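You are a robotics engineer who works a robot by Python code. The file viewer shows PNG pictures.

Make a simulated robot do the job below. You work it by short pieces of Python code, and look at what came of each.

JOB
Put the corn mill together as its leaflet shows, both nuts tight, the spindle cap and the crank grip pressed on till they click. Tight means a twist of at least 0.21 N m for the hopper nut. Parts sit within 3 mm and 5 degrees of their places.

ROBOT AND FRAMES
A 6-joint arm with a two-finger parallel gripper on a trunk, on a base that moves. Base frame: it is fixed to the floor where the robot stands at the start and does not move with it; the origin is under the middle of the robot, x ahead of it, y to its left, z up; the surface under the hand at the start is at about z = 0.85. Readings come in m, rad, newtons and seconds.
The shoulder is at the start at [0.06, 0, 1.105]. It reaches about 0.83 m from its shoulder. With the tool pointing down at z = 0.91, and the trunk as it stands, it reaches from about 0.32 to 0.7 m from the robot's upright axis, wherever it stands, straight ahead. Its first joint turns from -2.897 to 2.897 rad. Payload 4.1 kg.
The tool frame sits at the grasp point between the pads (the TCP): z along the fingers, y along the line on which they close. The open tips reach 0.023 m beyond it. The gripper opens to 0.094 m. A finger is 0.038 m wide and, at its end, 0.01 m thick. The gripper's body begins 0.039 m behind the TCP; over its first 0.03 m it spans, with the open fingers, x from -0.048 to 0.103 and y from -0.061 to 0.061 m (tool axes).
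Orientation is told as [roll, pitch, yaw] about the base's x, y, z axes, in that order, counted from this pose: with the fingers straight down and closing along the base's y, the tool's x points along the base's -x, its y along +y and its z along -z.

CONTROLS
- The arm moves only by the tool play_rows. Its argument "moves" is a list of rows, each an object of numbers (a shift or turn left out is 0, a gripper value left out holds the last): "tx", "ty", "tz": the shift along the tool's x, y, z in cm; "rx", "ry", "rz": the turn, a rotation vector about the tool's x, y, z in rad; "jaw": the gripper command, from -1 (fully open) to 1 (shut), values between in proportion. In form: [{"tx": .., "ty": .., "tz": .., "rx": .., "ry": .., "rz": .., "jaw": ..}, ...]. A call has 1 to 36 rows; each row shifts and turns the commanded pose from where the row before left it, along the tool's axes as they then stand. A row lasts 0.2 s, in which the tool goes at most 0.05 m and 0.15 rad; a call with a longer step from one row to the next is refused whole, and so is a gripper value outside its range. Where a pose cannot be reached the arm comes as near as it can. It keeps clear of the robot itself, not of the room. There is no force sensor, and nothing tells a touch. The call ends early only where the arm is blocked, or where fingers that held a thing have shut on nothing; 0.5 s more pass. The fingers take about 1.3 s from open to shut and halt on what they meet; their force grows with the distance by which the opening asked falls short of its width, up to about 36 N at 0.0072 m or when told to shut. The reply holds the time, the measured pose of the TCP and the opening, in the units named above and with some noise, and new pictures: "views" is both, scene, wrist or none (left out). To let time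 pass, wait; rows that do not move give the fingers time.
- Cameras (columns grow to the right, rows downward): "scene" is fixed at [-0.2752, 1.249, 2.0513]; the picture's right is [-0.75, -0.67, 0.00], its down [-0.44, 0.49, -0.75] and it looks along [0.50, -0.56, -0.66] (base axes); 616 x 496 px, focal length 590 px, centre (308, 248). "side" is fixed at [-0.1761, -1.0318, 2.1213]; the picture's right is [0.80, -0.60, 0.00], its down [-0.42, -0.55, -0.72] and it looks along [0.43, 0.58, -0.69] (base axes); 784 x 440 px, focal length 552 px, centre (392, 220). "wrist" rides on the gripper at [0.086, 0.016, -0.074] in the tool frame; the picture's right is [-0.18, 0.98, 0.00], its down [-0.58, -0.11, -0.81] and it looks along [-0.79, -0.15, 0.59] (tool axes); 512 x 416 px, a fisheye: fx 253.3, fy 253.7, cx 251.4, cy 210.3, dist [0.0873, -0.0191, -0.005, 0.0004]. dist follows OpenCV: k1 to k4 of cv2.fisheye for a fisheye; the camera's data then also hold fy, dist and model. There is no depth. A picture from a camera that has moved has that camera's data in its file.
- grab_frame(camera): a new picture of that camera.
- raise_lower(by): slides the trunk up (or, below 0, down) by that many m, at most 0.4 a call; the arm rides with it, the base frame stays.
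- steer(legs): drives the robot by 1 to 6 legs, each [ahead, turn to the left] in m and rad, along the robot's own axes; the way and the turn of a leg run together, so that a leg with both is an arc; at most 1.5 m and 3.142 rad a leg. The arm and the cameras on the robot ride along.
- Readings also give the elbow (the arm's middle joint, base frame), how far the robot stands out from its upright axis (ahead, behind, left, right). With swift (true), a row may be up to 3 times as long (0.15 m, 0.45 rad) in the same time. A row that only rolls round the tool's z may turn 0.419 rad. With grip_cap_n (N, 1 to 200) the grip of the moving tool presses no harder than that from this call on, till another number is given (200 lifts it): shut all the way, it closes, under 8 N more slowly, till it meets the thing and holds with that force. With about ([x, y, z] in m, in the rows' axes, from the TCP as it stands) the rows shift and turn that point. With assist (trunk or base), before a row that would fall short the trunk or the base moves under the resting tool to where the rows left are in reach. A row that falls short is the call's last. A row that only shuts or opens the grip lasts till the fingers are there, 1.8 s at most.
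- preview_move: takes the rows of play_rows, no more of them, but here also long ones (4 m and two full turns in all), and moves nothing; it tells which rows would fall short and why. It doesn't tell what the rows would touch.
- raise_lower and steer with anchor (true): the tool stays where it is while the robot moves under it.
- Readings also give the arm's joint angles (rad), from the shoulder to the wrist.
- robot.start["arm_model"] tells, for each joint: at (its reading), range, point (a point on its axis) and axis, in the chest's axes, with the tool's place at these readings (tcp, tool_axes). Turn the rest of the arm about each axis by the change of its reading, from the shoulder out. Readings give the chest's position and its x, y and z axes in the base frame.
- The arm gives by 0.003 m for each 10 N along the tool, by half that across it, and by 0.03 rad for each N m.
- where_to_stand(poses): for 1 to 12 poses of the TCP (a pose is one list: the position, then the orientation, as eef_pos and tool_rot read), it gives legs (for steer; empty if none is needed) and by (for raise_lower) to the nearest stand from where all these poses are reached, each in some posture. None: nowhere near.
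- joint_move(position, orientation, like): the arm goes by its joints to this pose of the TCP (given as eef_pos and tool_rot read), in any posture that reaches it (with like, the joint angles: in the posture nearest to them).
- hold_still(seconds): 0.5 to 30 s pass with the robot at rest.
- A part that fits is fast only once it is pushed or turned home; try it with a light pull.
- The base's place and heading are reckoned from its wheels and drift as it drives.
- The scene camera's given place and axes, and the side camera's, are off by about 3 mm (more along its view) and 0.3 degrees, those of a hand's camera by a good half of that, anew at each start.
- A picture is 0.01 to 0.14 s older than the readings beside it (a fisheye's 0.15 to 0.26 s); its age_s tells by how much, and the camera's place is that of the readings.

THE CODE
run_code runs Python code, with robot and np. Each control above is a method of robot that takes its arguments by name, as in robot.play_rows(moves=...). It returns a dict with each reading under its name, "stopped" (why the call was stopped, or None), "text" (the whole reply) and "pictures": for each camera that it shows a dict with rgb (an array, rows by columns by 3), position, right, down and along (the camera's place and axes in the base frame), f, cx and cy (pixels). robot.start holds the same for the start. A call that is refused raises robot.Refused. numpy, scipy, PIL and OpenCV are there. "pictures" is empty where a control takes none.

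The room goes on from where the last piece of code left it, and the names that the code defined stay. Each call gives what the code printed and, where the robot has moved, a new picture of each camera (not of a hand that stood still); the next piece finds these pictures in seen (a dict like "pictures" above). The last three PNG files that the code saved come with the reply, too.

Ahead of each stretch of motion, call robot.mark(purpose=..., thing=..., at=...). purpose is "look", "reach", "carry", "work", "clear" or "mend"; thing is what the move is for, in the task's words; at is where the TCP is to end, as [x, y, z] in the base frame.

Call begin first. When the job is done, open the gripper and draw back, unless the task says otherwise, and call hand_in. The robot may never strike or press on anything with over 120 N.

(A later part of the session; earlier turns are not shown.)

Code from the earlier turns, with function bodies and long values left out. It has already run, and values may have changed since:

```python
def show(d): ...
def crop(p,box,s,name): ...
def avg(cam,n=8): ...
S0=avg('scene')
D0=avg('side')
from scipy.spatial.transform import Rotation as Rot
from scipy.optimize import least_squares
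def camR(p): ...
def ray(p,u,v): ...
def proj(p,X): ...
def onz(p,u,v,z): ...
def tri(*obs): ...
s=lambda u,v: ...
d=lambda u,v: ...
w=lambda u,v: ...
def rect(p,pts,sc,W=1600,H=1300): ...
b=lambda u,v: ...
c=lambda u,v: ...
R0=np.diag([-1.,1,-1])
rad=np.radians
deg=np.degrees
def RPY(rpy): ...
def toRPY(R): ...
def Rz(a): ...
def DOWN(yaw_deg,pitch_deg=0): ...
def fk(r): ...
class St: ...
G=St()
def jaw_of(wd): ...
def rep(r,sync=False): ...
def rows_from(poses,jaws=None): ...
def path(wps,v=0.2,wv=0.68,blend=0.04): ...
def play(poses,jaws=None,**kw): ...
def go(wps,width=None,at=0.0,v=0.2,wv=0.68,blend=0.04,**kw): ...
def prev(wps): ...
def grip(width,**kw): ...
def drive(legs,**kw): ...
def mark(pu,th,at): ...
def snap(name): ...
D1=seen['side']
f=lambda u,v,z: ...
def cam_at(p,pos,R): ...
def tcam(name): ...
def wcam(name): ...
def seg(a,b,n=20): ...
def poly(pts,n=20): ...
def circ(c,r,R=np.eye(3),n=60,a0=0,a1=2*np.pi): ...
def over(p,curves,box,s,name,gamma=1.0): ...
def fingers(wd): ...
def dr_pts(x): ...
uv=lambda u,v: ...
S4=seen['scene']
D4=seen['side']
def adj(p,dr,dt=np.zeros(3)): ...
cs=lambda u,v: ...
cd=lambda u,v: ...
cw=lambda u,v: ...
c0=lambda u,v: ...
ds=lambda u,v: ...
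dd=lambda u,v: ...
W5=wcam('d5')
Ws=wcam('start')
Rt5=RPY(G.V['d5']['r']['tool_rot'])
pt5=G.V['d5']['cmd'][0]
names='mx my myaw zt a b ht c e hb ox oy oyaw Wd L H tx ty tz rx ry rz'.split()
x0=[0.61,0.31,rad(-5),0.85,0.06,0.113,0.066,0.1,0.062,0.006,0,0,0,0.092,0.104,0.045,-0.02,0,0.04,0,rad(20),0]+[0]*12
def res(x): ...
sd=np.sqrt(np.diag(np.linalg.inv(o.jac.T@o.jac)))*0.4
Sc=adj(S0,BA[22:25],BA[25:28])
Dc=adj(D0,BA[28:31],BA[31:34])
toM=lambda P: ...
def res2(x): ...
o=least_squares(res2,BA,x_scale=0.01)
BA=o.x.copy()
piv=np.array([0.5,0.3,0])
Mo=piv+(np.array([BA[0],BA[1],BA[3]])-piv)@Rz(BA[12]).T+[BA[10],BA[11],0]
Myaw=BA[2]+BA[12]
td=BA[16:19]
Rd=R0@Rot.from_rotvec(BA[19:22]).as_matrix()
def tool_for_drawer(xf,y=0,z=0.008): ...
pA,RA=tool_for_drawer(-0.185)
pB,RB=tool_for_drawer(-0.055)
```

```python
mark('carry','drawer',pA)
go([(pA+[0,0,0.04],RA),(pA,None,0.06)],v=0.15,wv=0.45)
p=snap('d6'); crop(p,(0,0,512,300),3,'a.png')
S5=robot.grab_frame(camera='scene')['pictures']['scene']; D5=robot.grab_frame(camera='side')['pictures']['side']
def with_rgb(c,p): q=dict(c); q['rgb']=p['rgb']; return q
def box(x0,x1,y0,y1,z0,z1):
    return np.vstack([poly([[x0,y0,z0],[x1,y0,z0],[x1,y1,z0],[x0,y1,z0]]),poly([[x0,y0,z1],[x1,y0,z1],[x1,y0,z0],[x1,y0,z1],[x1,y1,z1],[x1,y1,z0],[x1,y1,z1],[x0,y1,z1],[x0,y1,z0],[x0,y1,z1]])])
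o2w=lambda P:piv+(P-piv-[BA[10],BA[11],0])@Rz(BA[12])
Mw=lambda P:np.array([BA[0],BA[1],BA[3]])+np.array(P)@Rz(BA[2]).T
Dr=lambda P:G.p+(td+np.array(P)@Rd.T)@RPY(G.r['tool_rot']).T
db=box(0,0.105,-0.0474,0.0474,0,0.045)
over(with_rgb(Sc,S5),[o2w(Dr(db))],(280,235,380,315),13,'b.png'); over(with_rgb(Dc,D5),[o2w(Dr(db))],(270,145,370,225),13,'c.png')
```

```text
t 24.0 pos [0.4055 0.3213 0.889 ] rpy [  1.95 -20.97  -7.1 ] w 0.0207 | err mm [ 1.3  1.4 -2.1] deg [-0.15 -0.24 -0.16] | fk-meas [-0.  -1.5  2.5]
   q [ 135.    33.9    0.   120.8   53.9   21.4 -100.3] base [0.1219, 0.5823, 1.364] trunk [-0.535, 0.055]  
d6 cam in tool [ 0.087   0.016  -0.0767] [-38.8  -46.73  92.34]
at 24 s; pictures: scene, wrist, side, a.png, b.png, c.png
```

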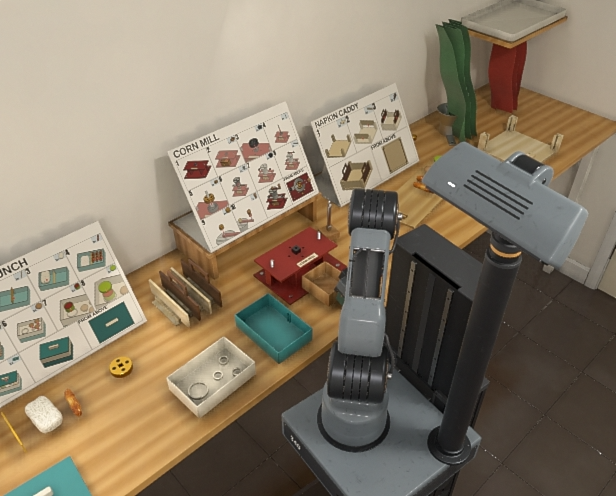

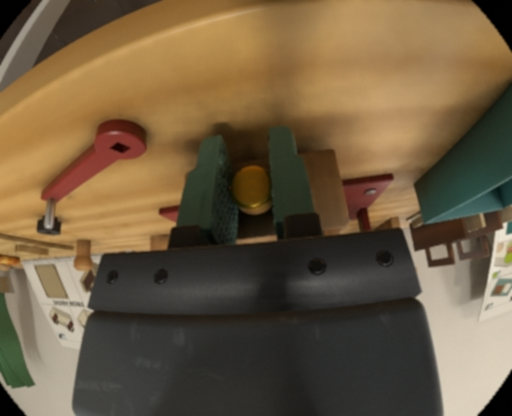

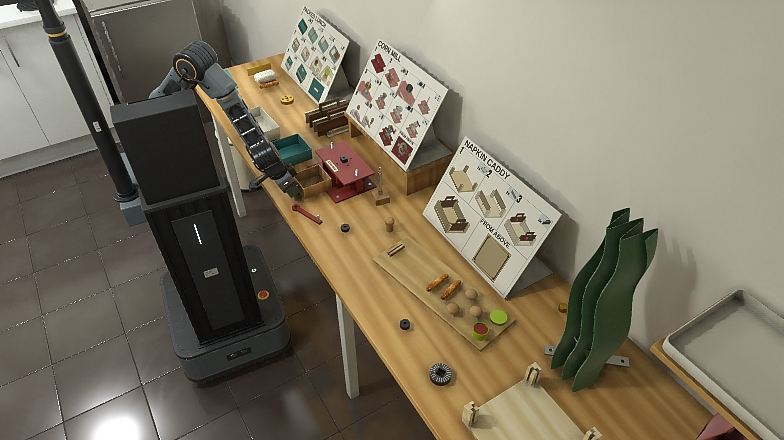

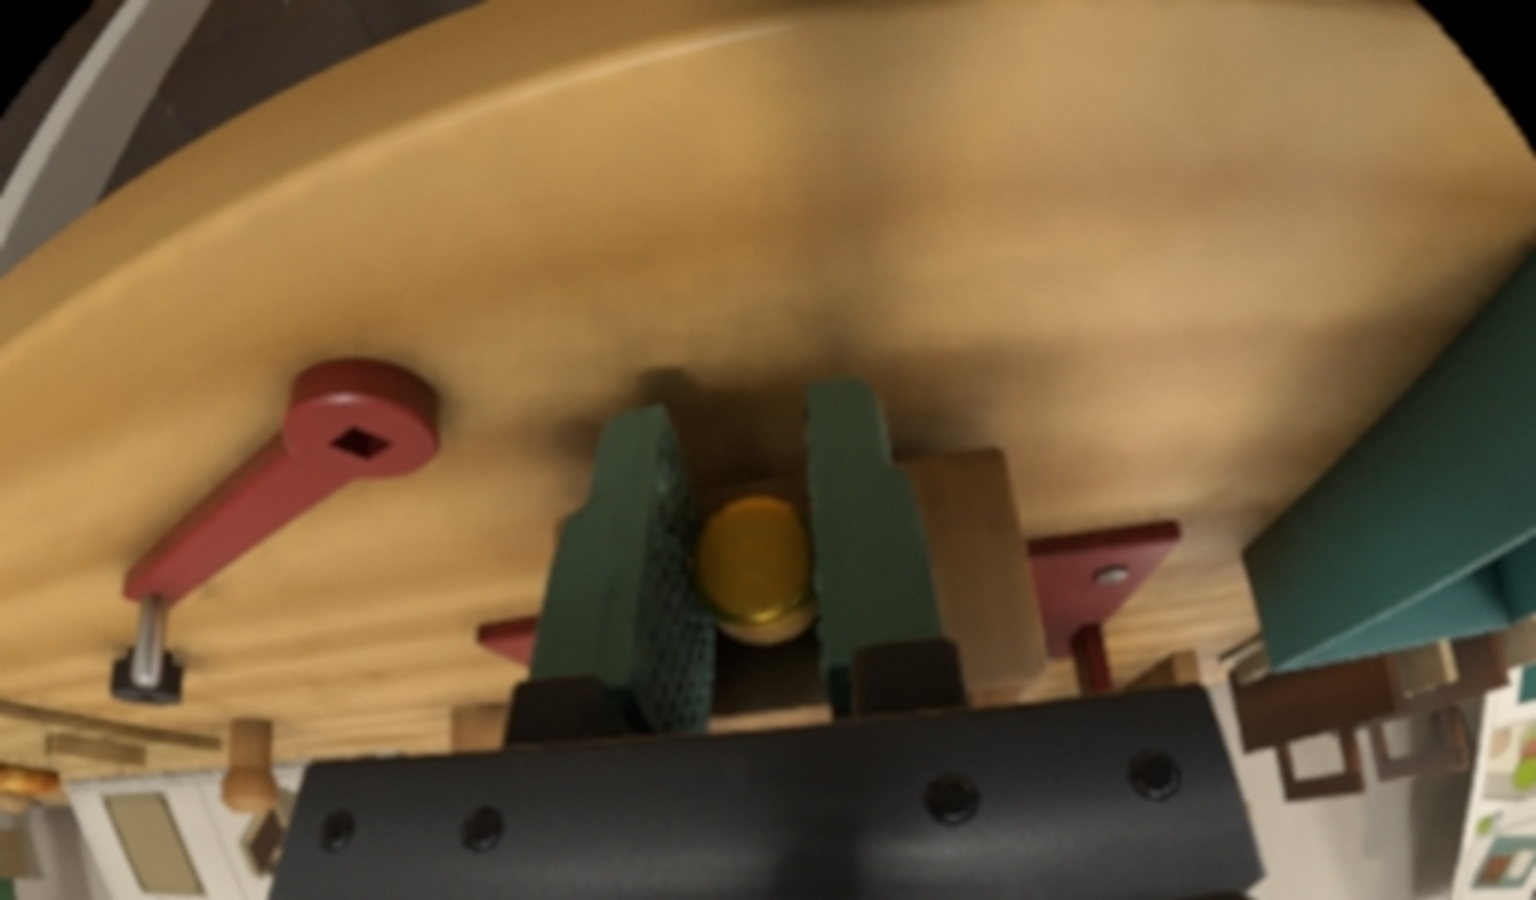

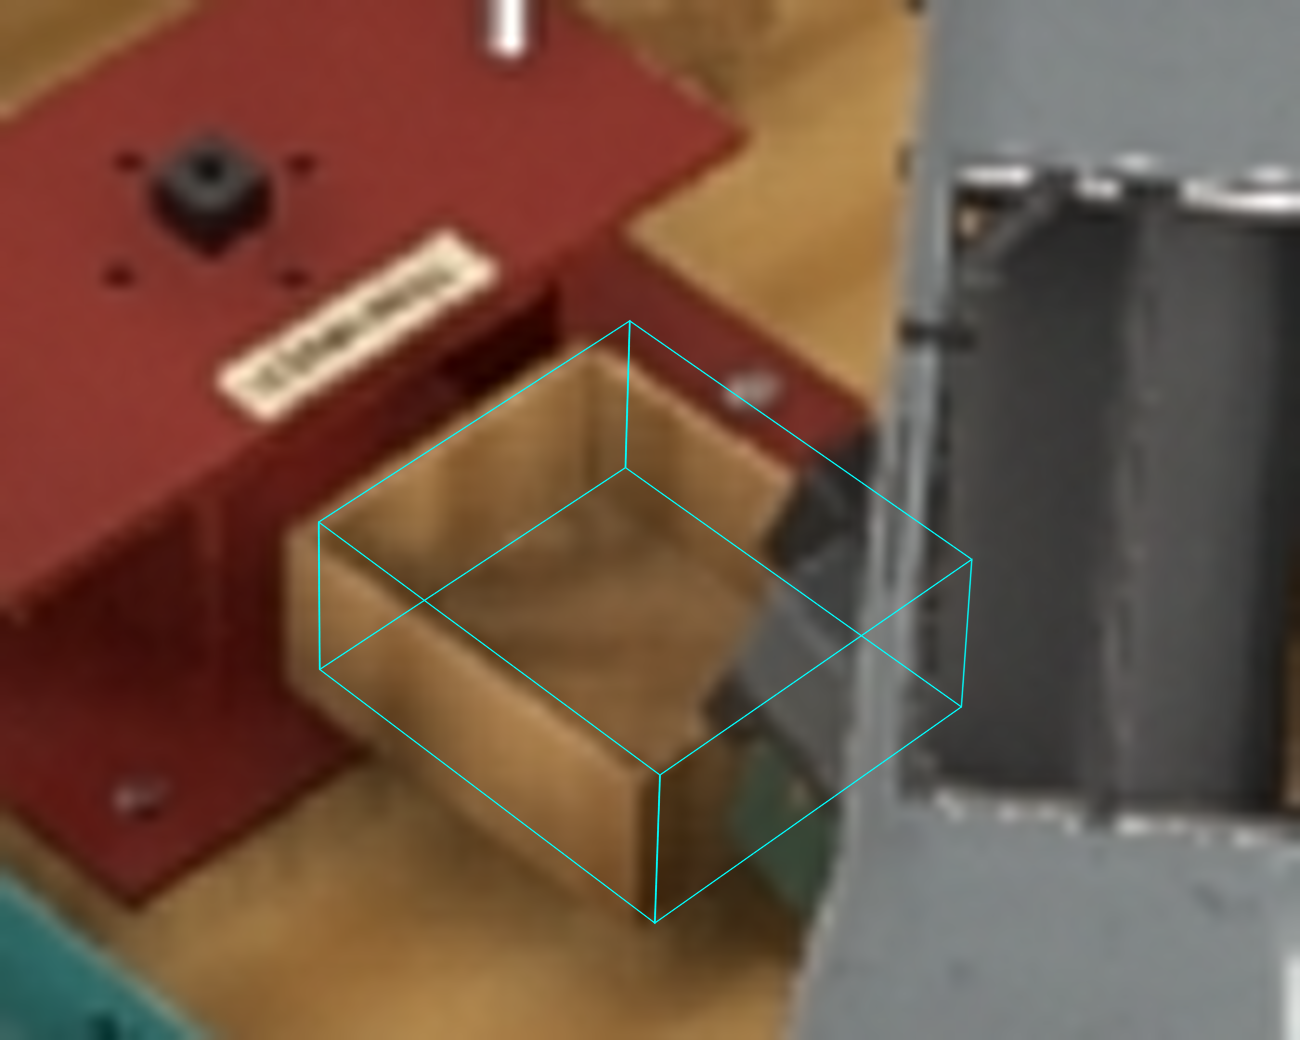

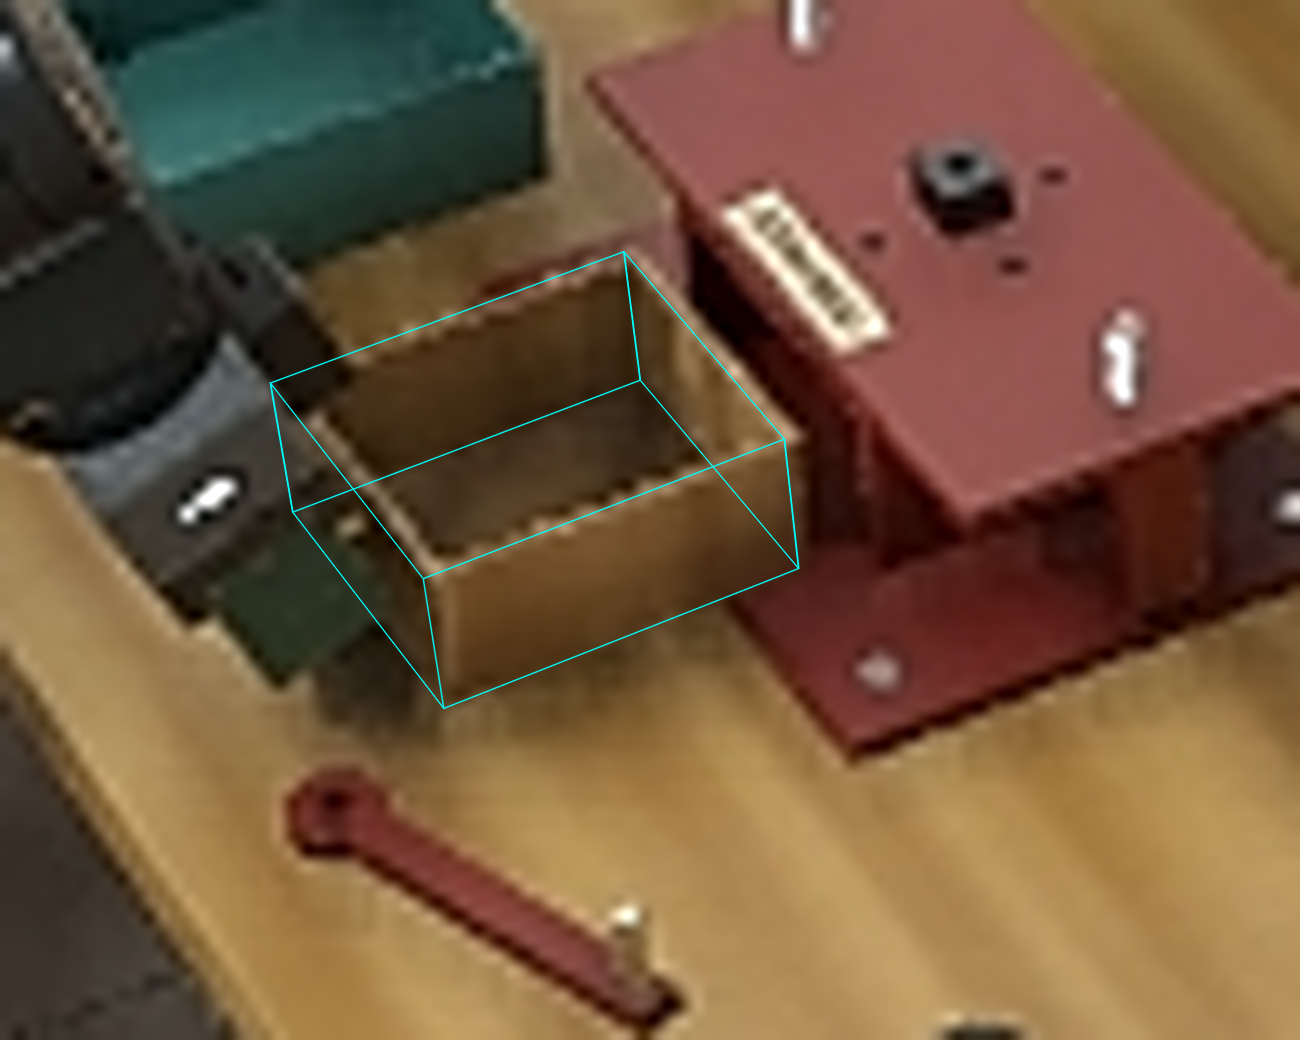

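```python
es=lambda u,v:np.array([280+u/13,235+v/13]); ed=lambda u,v:np.array([270+u/13,145+v/13])
Wd,L,H=0.0945,0.105,0.045
def fit_dr(obs,x0):
    def res(x):
        Dm=lambda P:Mw(x[:3]+np.array(P)@Rot.from_rotvec(x[3:6]).as_matrix().T); E=[]
        for c_,P,m in obs: E+=list(proj(c_,Dm(P))-m)
        return E+list(x[3:6]/0.05*0.4)
    o=least_squares(res,x0,x_scale=0.01); print('drawer in mill mm',o.x[:3]*1e3,'deg',deg(o.x[3:]),'far end',(o.x[:3]+Rot.from_rotvec(o.x[3:6]).apply([L,0,0]))*1e3,np.round(o.fun,1)); return o.x
xx=fit_dr([(Sc,[L,Wd/2,H],es(283,533)),(Sc,[L,-Wd/2,H],es(595,340)),(Sc,[0,Wd/2,H],es(638,782)),(Sc,[L,Wd/2,0],es(283,685)),(Sc,[0,Wd/2,0],es(632,932)),
 (Dc,[L,Wd/2,H],ed(640,248)),(Dc,[L,-Wd/2,H],ed(803,437)),(Dc,[0,-Wd/2,H],ed(438,577)),(Dc,[0,-Wd/2,0],ed(455,708)),(Dc,[L,-Wd/2,0],ed(812,568))],[-0.185,0,0.008,0,0,0])
W6=wcam('d6')
for m5,m6 in [((113,290),(477,643)),((1435,108),(1182,537)),((115,275),(477,627)),((1428,90),(1177,520)),((1325,222),(1111,577))]:
    X,e=tri((W5,*cw(*m5)),(W6,m6[0]/3,m6[1]/3)); print(X,e,(X-Mo)@Rz(Myaw))
print('crank hole',tri((W5,519/2.8,151/2.8),(W6,360/3,443/3)))
Mod=lambda P:Mo+np.array(P)@Rz(Myaw).T
over(W6,[Mod(box(-0.0994,0.065,-0.1134,0.1134,0,0.0046)),Dr(db)],(140,130,420,260),6,'a.png')
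```

```text
drawer in mill mm [-179.6972    3.9016    3.9711] deg [1.0544 0.3809 0.6804] far end [-74.7069   5.1549   3.2846] [ 0.4  0.1 -0.1 -0.2 -0.4 -0.1  0.4  0.  -0.4 -0.1 -0.4  0.1 -0.3  0.2  0.3  0.1  0.3 -0.1 -0.2 -0.1  0.1  0.1  0.1]
[0.507  0.1948 0.8565] [0.0005 0.0005] [-0.0985 -0.1144  0.0031]
[0.5294 0.4237 0.8569] [0.0008 0.0008] [-0.0988  0.1156  0.0034]
[0.5084 0.1935 0.8502] [0.0003 0.0003] [-0.0969 -0.1156 -0.0032]
[0.53   0.424  0.8509] [0.0007 0.0007] [-0.0982  0.116  -0.0025]
[0.5467 0.4028 0.8607] [0.0005 0.0005] [-0.0796  0.0966  0.0072]
crank hole (array([0.3877, 0.2548, 0.8572]), array([0.0003, 0.0003]))
at 24 s; pictures: a.png
```

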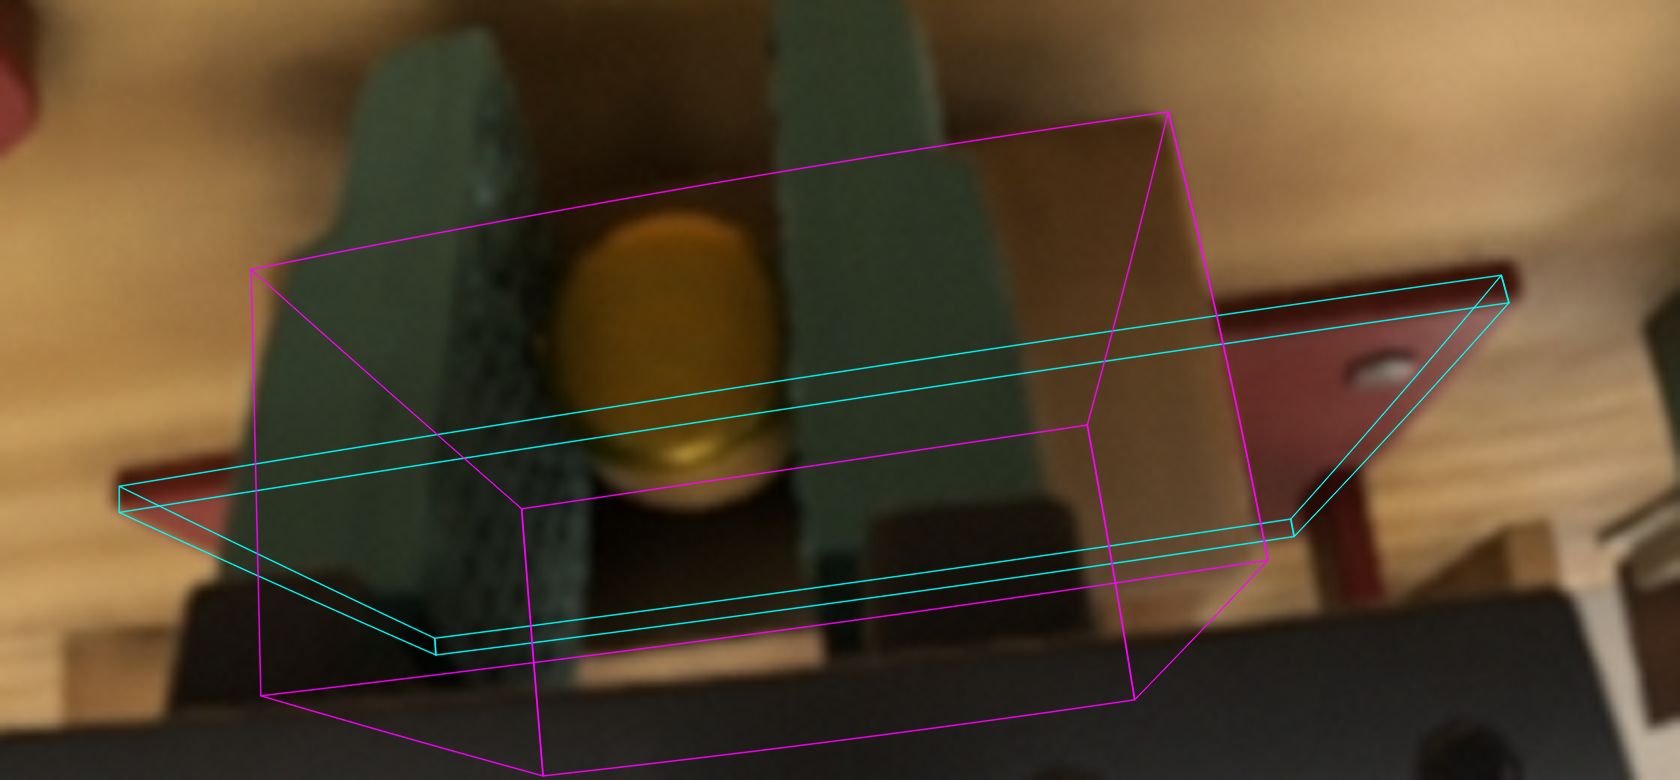

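```python
from scipy.ndimage import map_coordinates, gaussian_filter, gaussian_filter1d
def samp(img,uv):
    return np.stack([map_coordinates(img[...,k].astype(float),[uv[...,1]-0.5,uv[...,0]-0.5],order=1,mode='nearest') for k in range(3)],-1)
def find_edges(img,uv,nrm,rng=3.0,wts=(1,1,1),sig=0.5,prior=None):
    ts=np.arange(-rng-1.5,rng+1.51,0.125); tg=np.stack([-nrm[:,1],nrm[:,0]],1)
    pr=np.mean([samp(img,uv[:,None,:]+ts[None,:,None]*nrm[:,None,:]+k*tg[:,None,:]) for k in (-1,-.5,0,.5,1)],0)
    g=gaussian_filter1d(pr,sig/0.125,axis=1,order=1)*8
    gm=np.linalg.norm(g*np.array(wts),axis=2); ok=np.abs(ts)<=rng
    loc=(gm>=np.roll(gm,1,1))&(gm>=np.roll(gm,-1,1))&ok
    sc=gm*loc*np.exp(-0.5*(ts/(prior or rng))**2); i=sc.argmax(1); n=np.arange(len(uv))
    wv=np.clip(gm-0.6*gm[n,i][:,None],0,None)*(np.abs(ts[None]-ts[i][:,None])<=1.25)
    t=(wv*ts).sum(1)/np.maximum(wv.sum(1),1e-9)
    return uv+t[:,None]*nrm, np.where(sc.max(1)>0,gm[n,i],0)
def edgefit(fun,x0,imgs,rngs=(3,2,1.5),prior=None,thr=6,masks=None,xs=None,verbose=True,sig=0.5):
    # fun(x) -> per image a list of pixel polylines
    x=np.array(x0,float)
    for rng in rngs:
        Ms=[]
        for j,(img,cv) in enumerate(zip(imgs,fun(x))):
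            uv=np.vstack(cv); tg=np.vstack([np.gradient(c_,axis=0) for c_ in cv]); tg/=np.maximum(np.linalg.norm(tg,axis=1,keepdims=True),1e-9); nr=np.stack([tg[:,1],-tg[:,0]],1)
            m,g=find_edges(img,uv,nr,rng,sig=sig); ok=(g>thr)&(uv[:,0]>3)&(uv[:,1]>3)&(uv[:,0]<img.shape[1]-3)&(uv[:,1]<img.shape[0]-3)
            if masks is not None and masks[j] is not None:
                ok&=masks[j][np.clip(uv[:,1].astype(int),0,img.shape[0]-1),np.clip(uv[:,0].astype(int),0,img.shape[1]-1)]
            Ms.append((m,nr,ok))
        def res(x):
            E=[((np.vstack(cv)-m)*nr).sum(1)[ok] for cv,(m,nr,ok) in zip(fun(x),Ms)]
            e=np.concatenate(E); e=np.sign(e)*0.4*np.sqrt(np.log1p((e/0.4)**2)) if rng<=2 else np.sign(e)*np.sqrt(2*(np.sqrt(1+e**2)-1))
            return np.r_[e,prior(x)] if prior else e
        o=least_squares(res,x,x_scale=xs if xs is not None else 0.01); x=o.x
    n=[int(k[2].sum()) for k in Ms]; rms=np.sqrt(np.mean(o.fun[:sum(n)]**2))
    G.sd=np.sqrt(np.diag(np.linalg.pinv(o.jac.T@o.jac)))*max(rms,0.15); G.Ms=Ms
    if verbose: print('n',n,'rms',round(rms,2))
    return x
def mill_edges_fixed(d,which):
    a,b,ht,c,e,hb,lx0,lx1,ly,wi,wo,tt=d
    lab=[seg([lx0,-ly*.9,ht],[lx0,ly*.9,ht],12),seg([lx1,-ly*.9,ht],[lx1,ly*.9,ht],12),seg([lx0+.002,ly,ht],[lx1-.002,ly,ht],3),seg([lx0+.002,-ly,ht],[lx1-.002,-ly,ht],3)]
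    if which=='s': return lab+[seg([a,b*.95,ht],[a,-b*.95,ht],40),seg([a*.9,-b,ht],[a*.4,-b,ht],8),seg([-a*.1,-b,ht],[-a*.9,-b,ht],10),seg([a*.9,b,ht-tt],[a*.4,b,ht-tt],8),seg([e*.9,b,0],[-c*.95,b,0],30),seg([-c,b*.95,0],[-c,-b*.95,0],40),seg([-c*.95,-b,hb],[-.03,-b,hb],15),seg([-a,-wi,.01],[-a,-wi,.052],10),seg([-a,wo,.01],[-a,wo,.052],10)]
    return lab+[seg([a,b*.95,ht],[a,-b*.95,ht],40),seg([a*.9,b,ht],[a*.4,b,ht],8),seg([-a*.2,b,ht],[-a*.9,b,ht],10),seg([e*.9,-b,0],[-c*.95,-b,0],30),seg([-c,b*.95,0],[-c,-b*.95,0],40),seg([-c*.95,b,hb],[-.045,b,hb],12),seg([-a,wi,.01],[-a,wi,.045],10),seg([-a,-wo,.01],[-a,-wo,.05],10),seg([a*.9,-b,ht],[-a*.9,-b,ht],25)]
d0=np.array([0.06,0.115,0.065,0.1,0.065,0.006,-0.058,-0.043,0.035,0.052,0.058,0.006])
def fun(x):
    d=x[:12]; cams=[adj(Sc,x[12:15],x[15:18]),adj(Dc,x[18:21],x[21:24])]
    return [[proj(cm,Mw(s_)) for s_ in mill_edges_fixed(d,w_)] for cm,w_ in zip(cams,'sd')]
sg=np.array([.002,.0002,.002,.002,.003,.0005,.003,.003,.003,.003,.003,.001]+[.005]*3+[.01]*3+[.005]*3+[.01]*3)
x0=np.r_[d0,np.zeros(12)]
x=edgefit(fun,x0,[S0['rgb'],D1['rgb']],rngs=(2,1.5,1.2),prior=lambda x:(x-x0)/sg*0.3)
print(x[:12]*1e3,x[12:]); MD=x[:12].copy()
Sm=adj(Sc,x[12:15],x[15:18]); Dm=adj(Dc,x[18:21],x[21:24])
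over(Sm,[Mw(s_) for s_ in mill_edges_fixed(MD,'s')],(248,220,352,310),13,'a.png')
over(with_rgb(Dm,D1),[Mw(s_) for s_ in mill_edges_fixed(MD,'d')],(300,135,385,210),15,'b.png')
Wd,L=0.096,0.106
xx=fit_dr([(Sm,[L,Wd/2,H],es(283,533)),(Sm,[L,-Wd/2,H],es(595,340)),(Sm,[0,Wd/2,H],es(638,782)),(Sm,[L,Wd/2,0],es(283,685)),(Sm,[0,Wd/2,0],es(632,932)),
 (Dm,[L,Wd/2,H],ed(640,248)),(Dm,[L,-Wd/2,H],ed(803,437)),(Dm,[0,-Wd/2,H],ed(438,577)),(Dm,[0,-Wd/2,0],ed(455,708)),(Dm,[L,-Wd/2,0],ed(812,568))],[-0.185,0,0.008,0,0,0])
```

```text
n [200, 215] rms 0.15
[ 60.9298 114.7751  67.7523  99.7677  65.0049   7.1626 -57.1346 -38.1585  36.3613  52.16    59.6485   3.9751] [-0.0025 -0.0037  0.0026 -0.0172  0.0061  0.012   0.0059 -0.0012  0.0098  0.0083 -0.0205 -0.0001]
drawer in mill mm [-182.496    -0.8627   10.0282] deg [0.7736 0.247  1.1039] far end [-76.5167   1.1825   9.5851] [ 0.3  0.2 -0.2 -0.3 -0.4 -0.2  0.3 -0.  -0.4 -0.2 -0.5  0.1 -0.3  0.2  0.1  0.2  0.2  0.  -0.1 -0.   0.1  0.   0.2]
at 24 s; pictures: a.png, b.png
```

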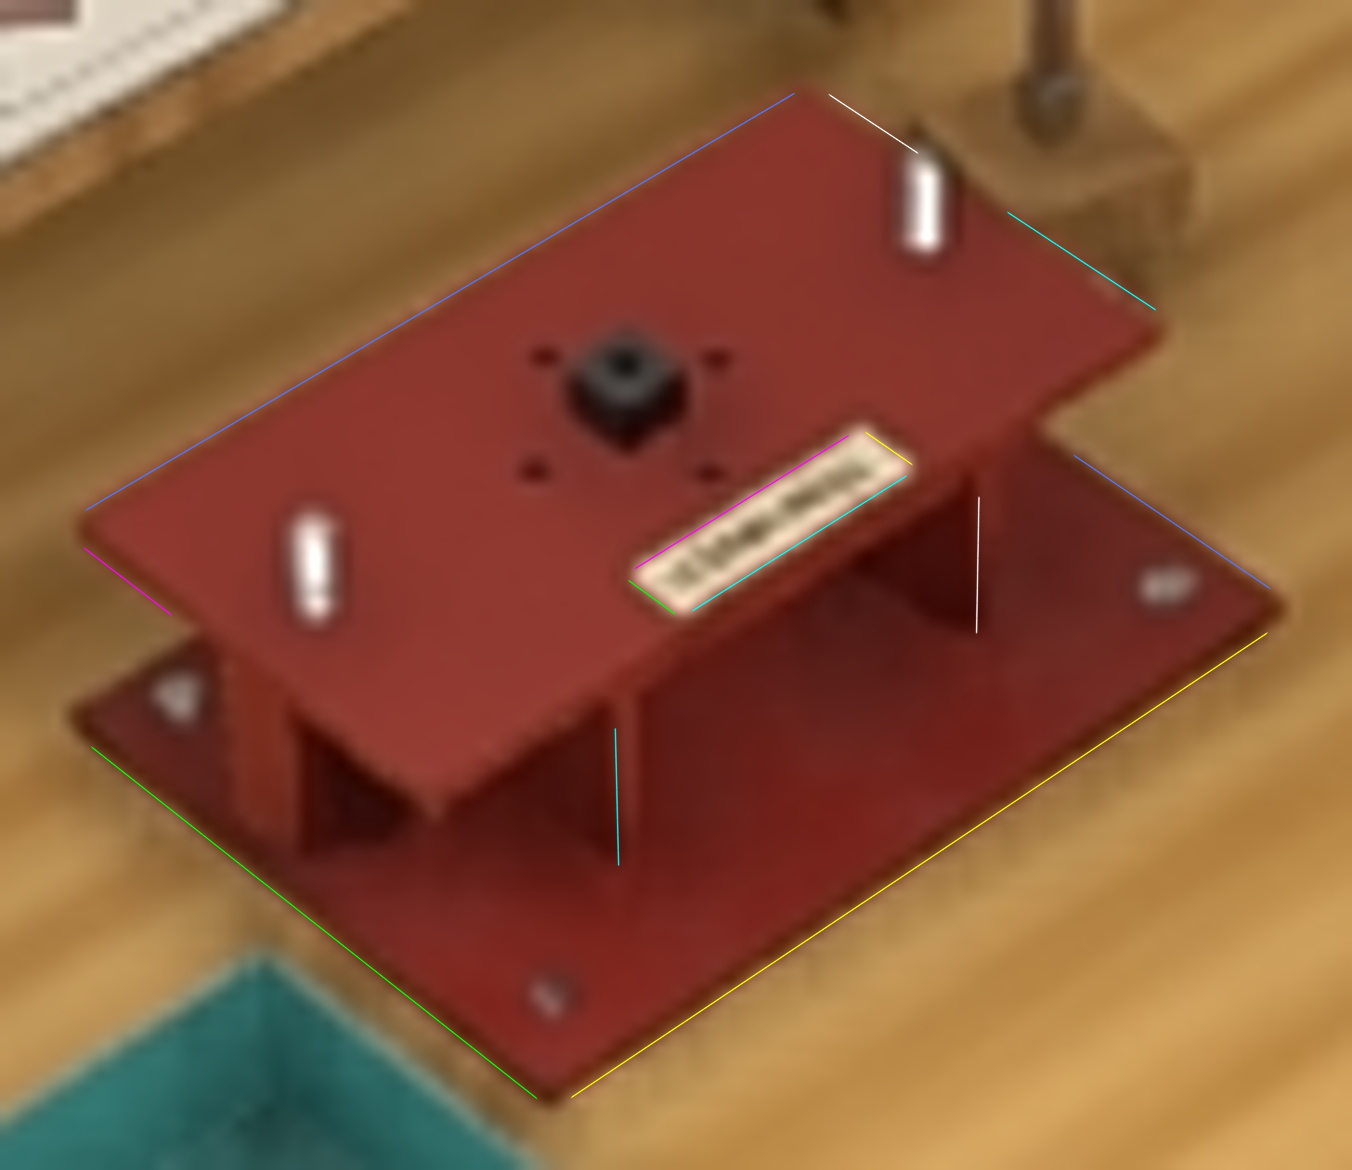

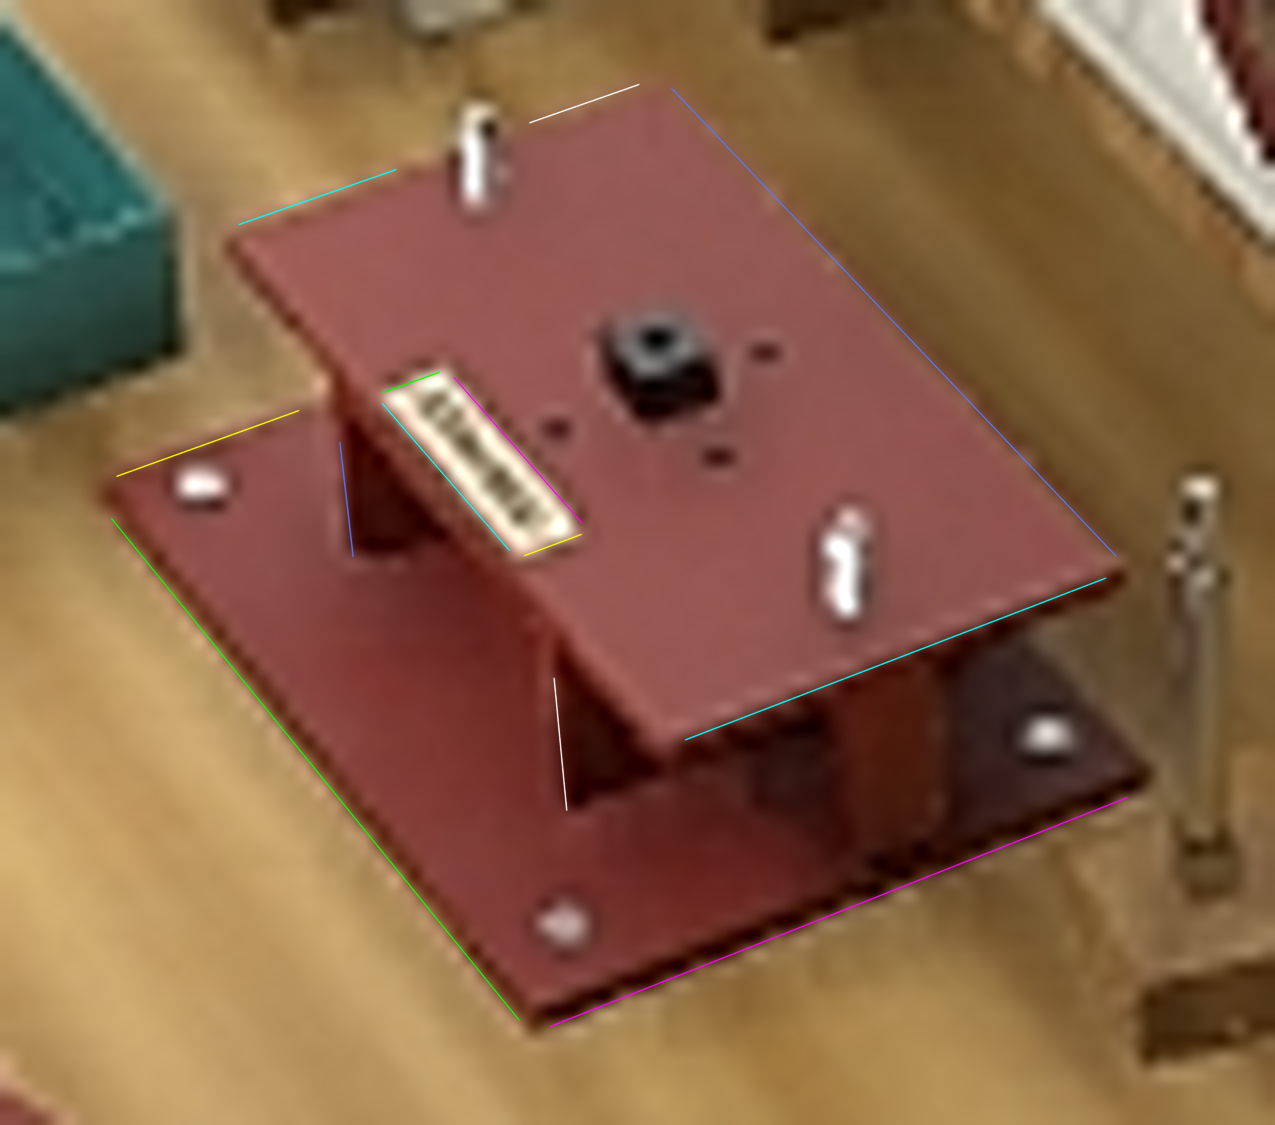

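```python
Rm=Rz(Myaw); ex,ey,ez=Rm.T
Rc=Rm@Rot.from_rotvec(rad([-0.6,0,-0.6])).as_matrix()@Rm.T@G.R
p0=G.p.copy()
mark('carry','drawer',p0+ex*0.13)
go([(p0+ex*0.012-ez*0.0012,Rc,0.04),(p0+ex*0.04-ez*0.0015,None,0.04),(p0+ex*0.12-ez*0.002,None,0.07)])
p=snap('d7')
def fixed():
    return with_rgb(Sm,robot.grab_frame(camera='scene')['pictures']['scene']),with_rgb(Dm,robot.grab_frame(camera='side')['pictures']['side'])
S6,D6=fixed()
db=box(0,L,-Wd/2,Wd/2,0,H)
fr=lambda xf:poly([[xf,-Wd/2,.008],[xf,Wd/2,.008],[xf,Wd/2,.053],[xf,-Wd/2,.053]])
over(S6,[Mw(fr(-0.0625))],(260,225,360,305),12,'b.png'); over(D6,[Mw(fr(-0.0625))],(290,135,390,215),12,'c.png')
crop(p,(0,60,512,280),3,'a.png')
```

```text
t 27.0 pos [0.5246 0.3089 0.8879] rpy [  1.38 -20.51  -7.39] w 0.0207 | err mm [ 1.   0.9 -1.2] deg [-0.03  0.22 -0.05] | fk-meas [ 0.5 -0.2  2.7]
   q [123.   43.2   0.  101.4  35.6  23.7 -69.2] base [0.1219, 0.5823, 1.364] trunk [-0.535, 0.055]  
d7 cam in tool [ 0.0865  0.0183 -0.0742] [-38.91 -46.86  92.22]
at 27 s; pictures: scene, wrist, side, b.png, c.png, a.png
```

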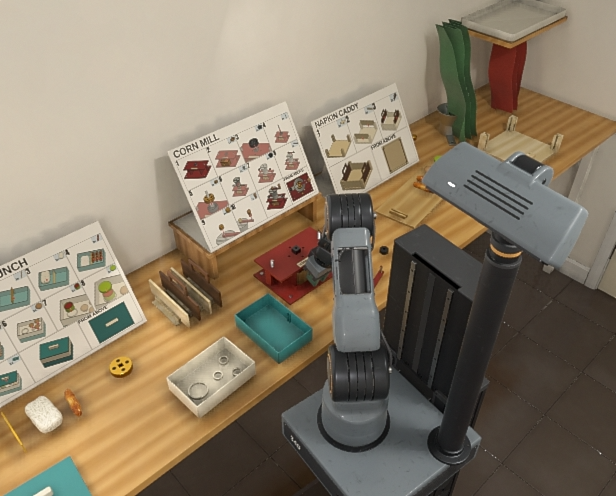

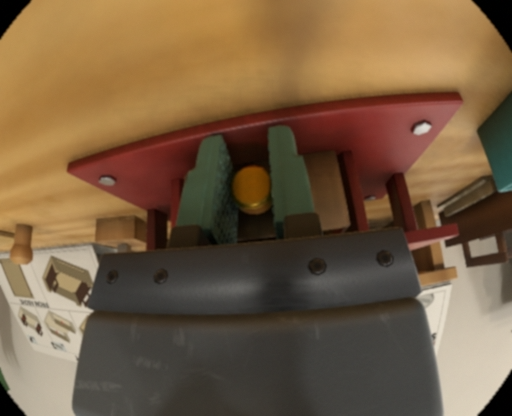

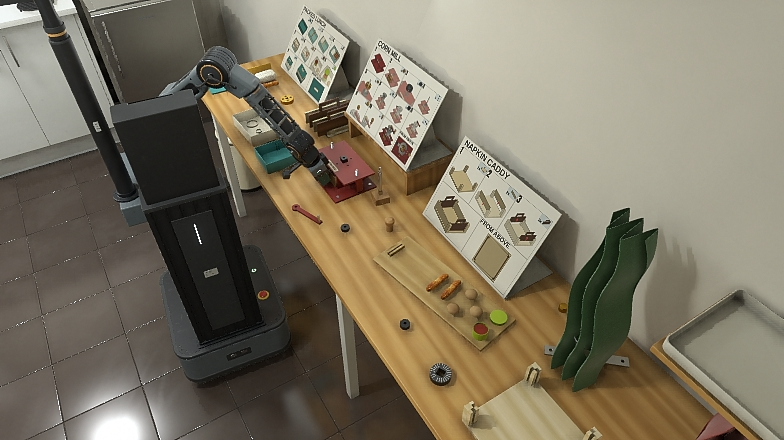

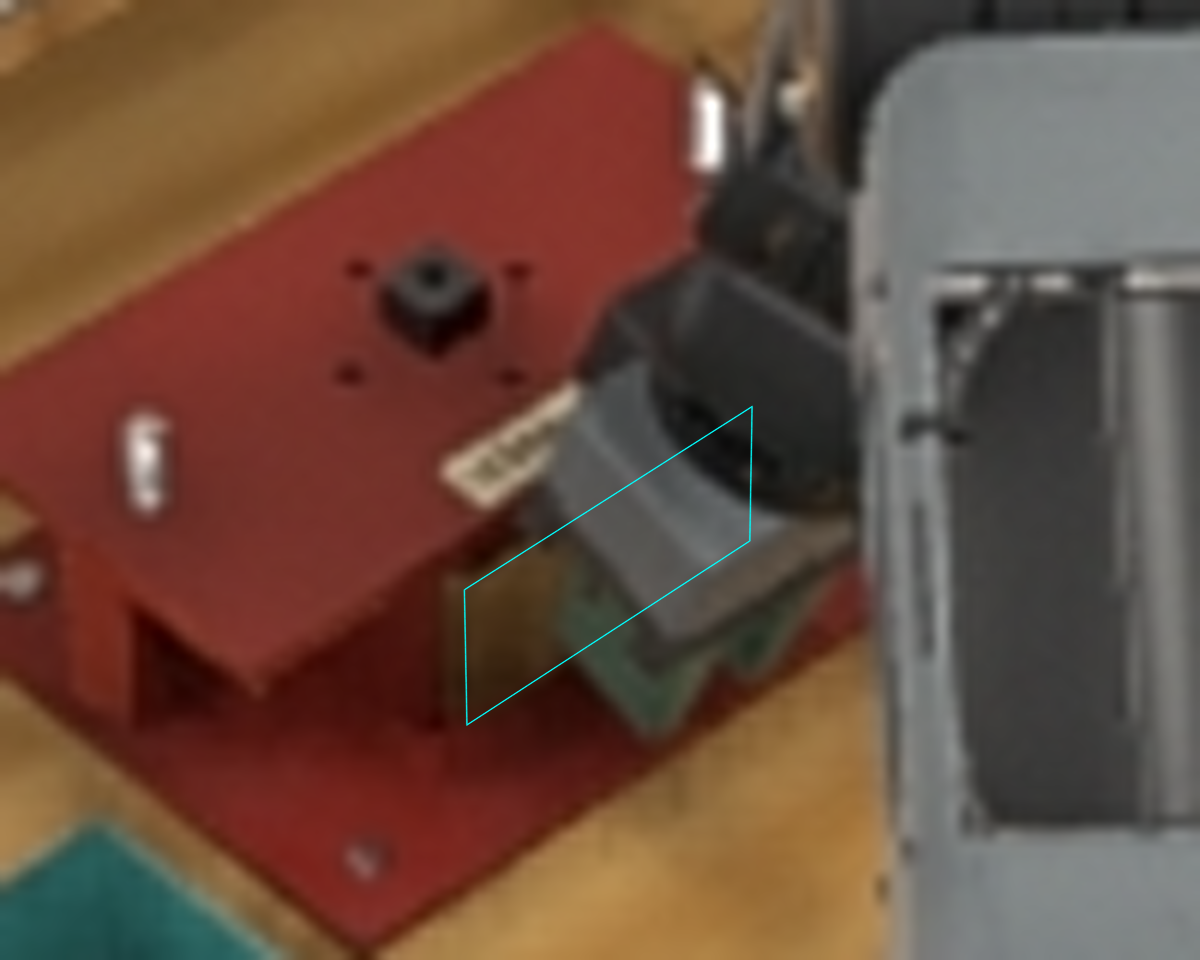

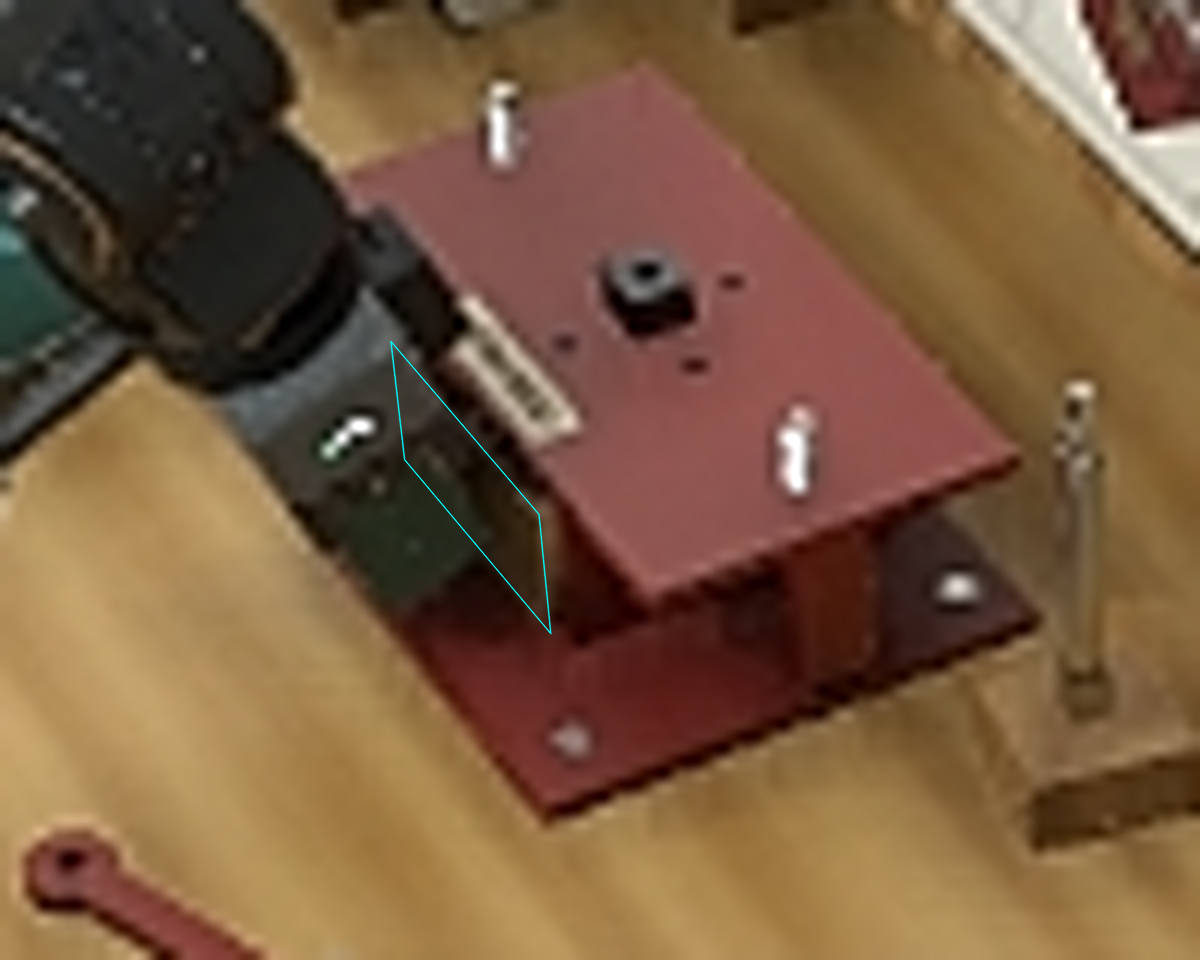

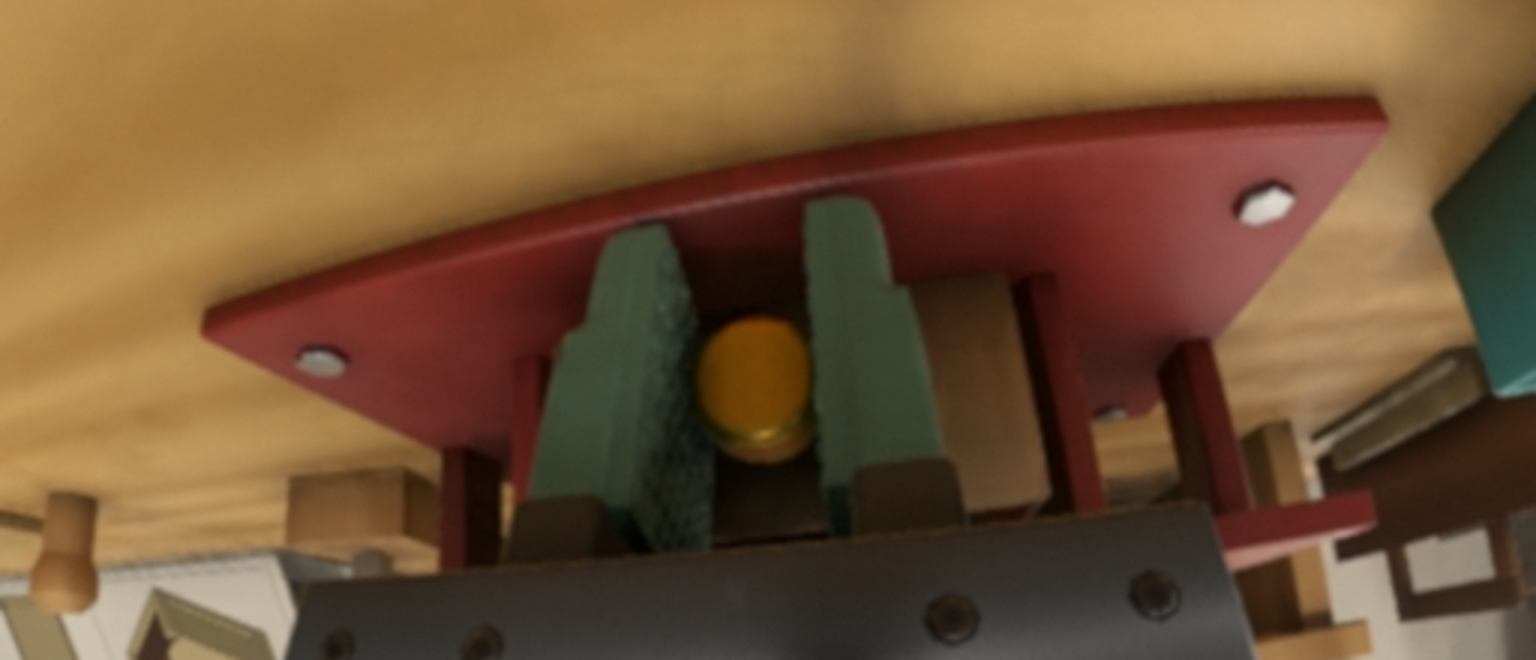

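```python
def res(x):
    E=[]; c_=tcam('d7'); R=R0@Rot.from_rotvec(x[3:6]).as_matrix(); M=lambda P:x[:3]+np.array(P)@R.T; wi,wo,ht,wx,dx,dy,dz,Wd_=x[6:14]
    for P,m in [([-.1,-.115,.006],(200,335)),([-.1,.115,.006],(1391,125)),([-.1,-.115,0],(206,313)),([-.1,.115,0],(1375,97)),([wx,wo,.006],(1053,272)),([wx,wi,.006],(1027,274)),([wx,-wo,.006],(516,361)),([wx,-wi,.006],(541,356)),([-.06,.115,ht],(1379,522)),([-.06,.115,ht-.006],(1369,492)),([dx,dy+Wd_/2,dz],(1004,272)),([dx,dy+Wd_/2,dz+.046],(1052,497))]:
        E+=list(proj(c_,M(P))-[m[0]/3,60+m[1]/3])
    Lx=proj(c_,M(seg([-.1,-.115,0],[-.1,.115,0],60))); E.append(np.interp(800/3,Lx[:,0],Lx[:,1])-(60+152/3))
    Lx=proj(c_,M(seg([.06,.115,.006],[-.1,.115,.006],60))); E.append(np.interp(1220/3,Lx[:,0],Lx[:,1])-(60+335/3))
    Lx=proj(c_,M(seg([-.1,-.115,.006],[.06,-.115,.006],60))); E.append(np.interp(440/3,Lx[:,0],Lx[:,1])-(60+449/3))
    E.append(M([dx-.02,dy,dz+.025])[1]/0.001); E.append((Wd_-0.096)/0.002)
    return E
o=least_squares(res,[-0.07,0,0.07,0,rad(20),0,.052,.058,.066,-.06,-.06,0,.008,.096],x_scale=0.01); print(o.x[6:]*1e3,deg(o.x[3:6]),np.round(o.fun,1))
Rt=RPY(G.r['tool_rot']); print(G.p+Rt@o.x[:3],deg(Rot.from_matrix(Rt@R0@Rot.from_rotvec(o.x[3:6]).as_matrix()).as_euler('xyz')))
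```

```text
[ 53.6597  59.5532  66.5666 -56.6264 -60.931    1.3155   6.5059  95.4509] [-0.368  20.9654  2.1244] [ 0.3  0.3 -0.7  0.1 -0.2 -0.9 -0.   0.1  0.1  0.3 -0.5  0.9 -0.  -0.5 -0.8 -0.3  0.6 -0.2  1.7 -0.3  0.7 -0.  -0.5 -0.   1.3 -0.8 -0.4 -0.3 -0.3]
[0.617  0.2984 0.8508] [ 0.5589  0.418  -4.8886]
at 27 s; pictures: none, as the robot has not moved
```

```python
mark('work','drawer',G.p+ex*0.010)
go([(G.p+ex*0.010-ey*0.0011-ez*0.0005,None)],v=0.02)
p=snap('d8'); crop(p,(0,60,512,280),3,'a.png')
```

```text
t 28.0 pos [0.5321 0.3074 0.8884] rpy [  1.32 -20.63  -7.51] w 0.0207 | err mm [-1.3  1.5 -0.2] deg [-0.09  0.11 -0.18] | fk-meas [-0.8  0.3 -1. ]
   q [122.5  44.1   0.   99.8  34.5  24.1 -67.5] base [0.1219, 0.5823, 1.364] trunk [-0.535, 0.055]  
d8 cam in tool [ 0.088   0.0182 -0.0737] [-39.   -46.76  92.32]
at 28 s; pictures: scene, wrist, side, a.png
```

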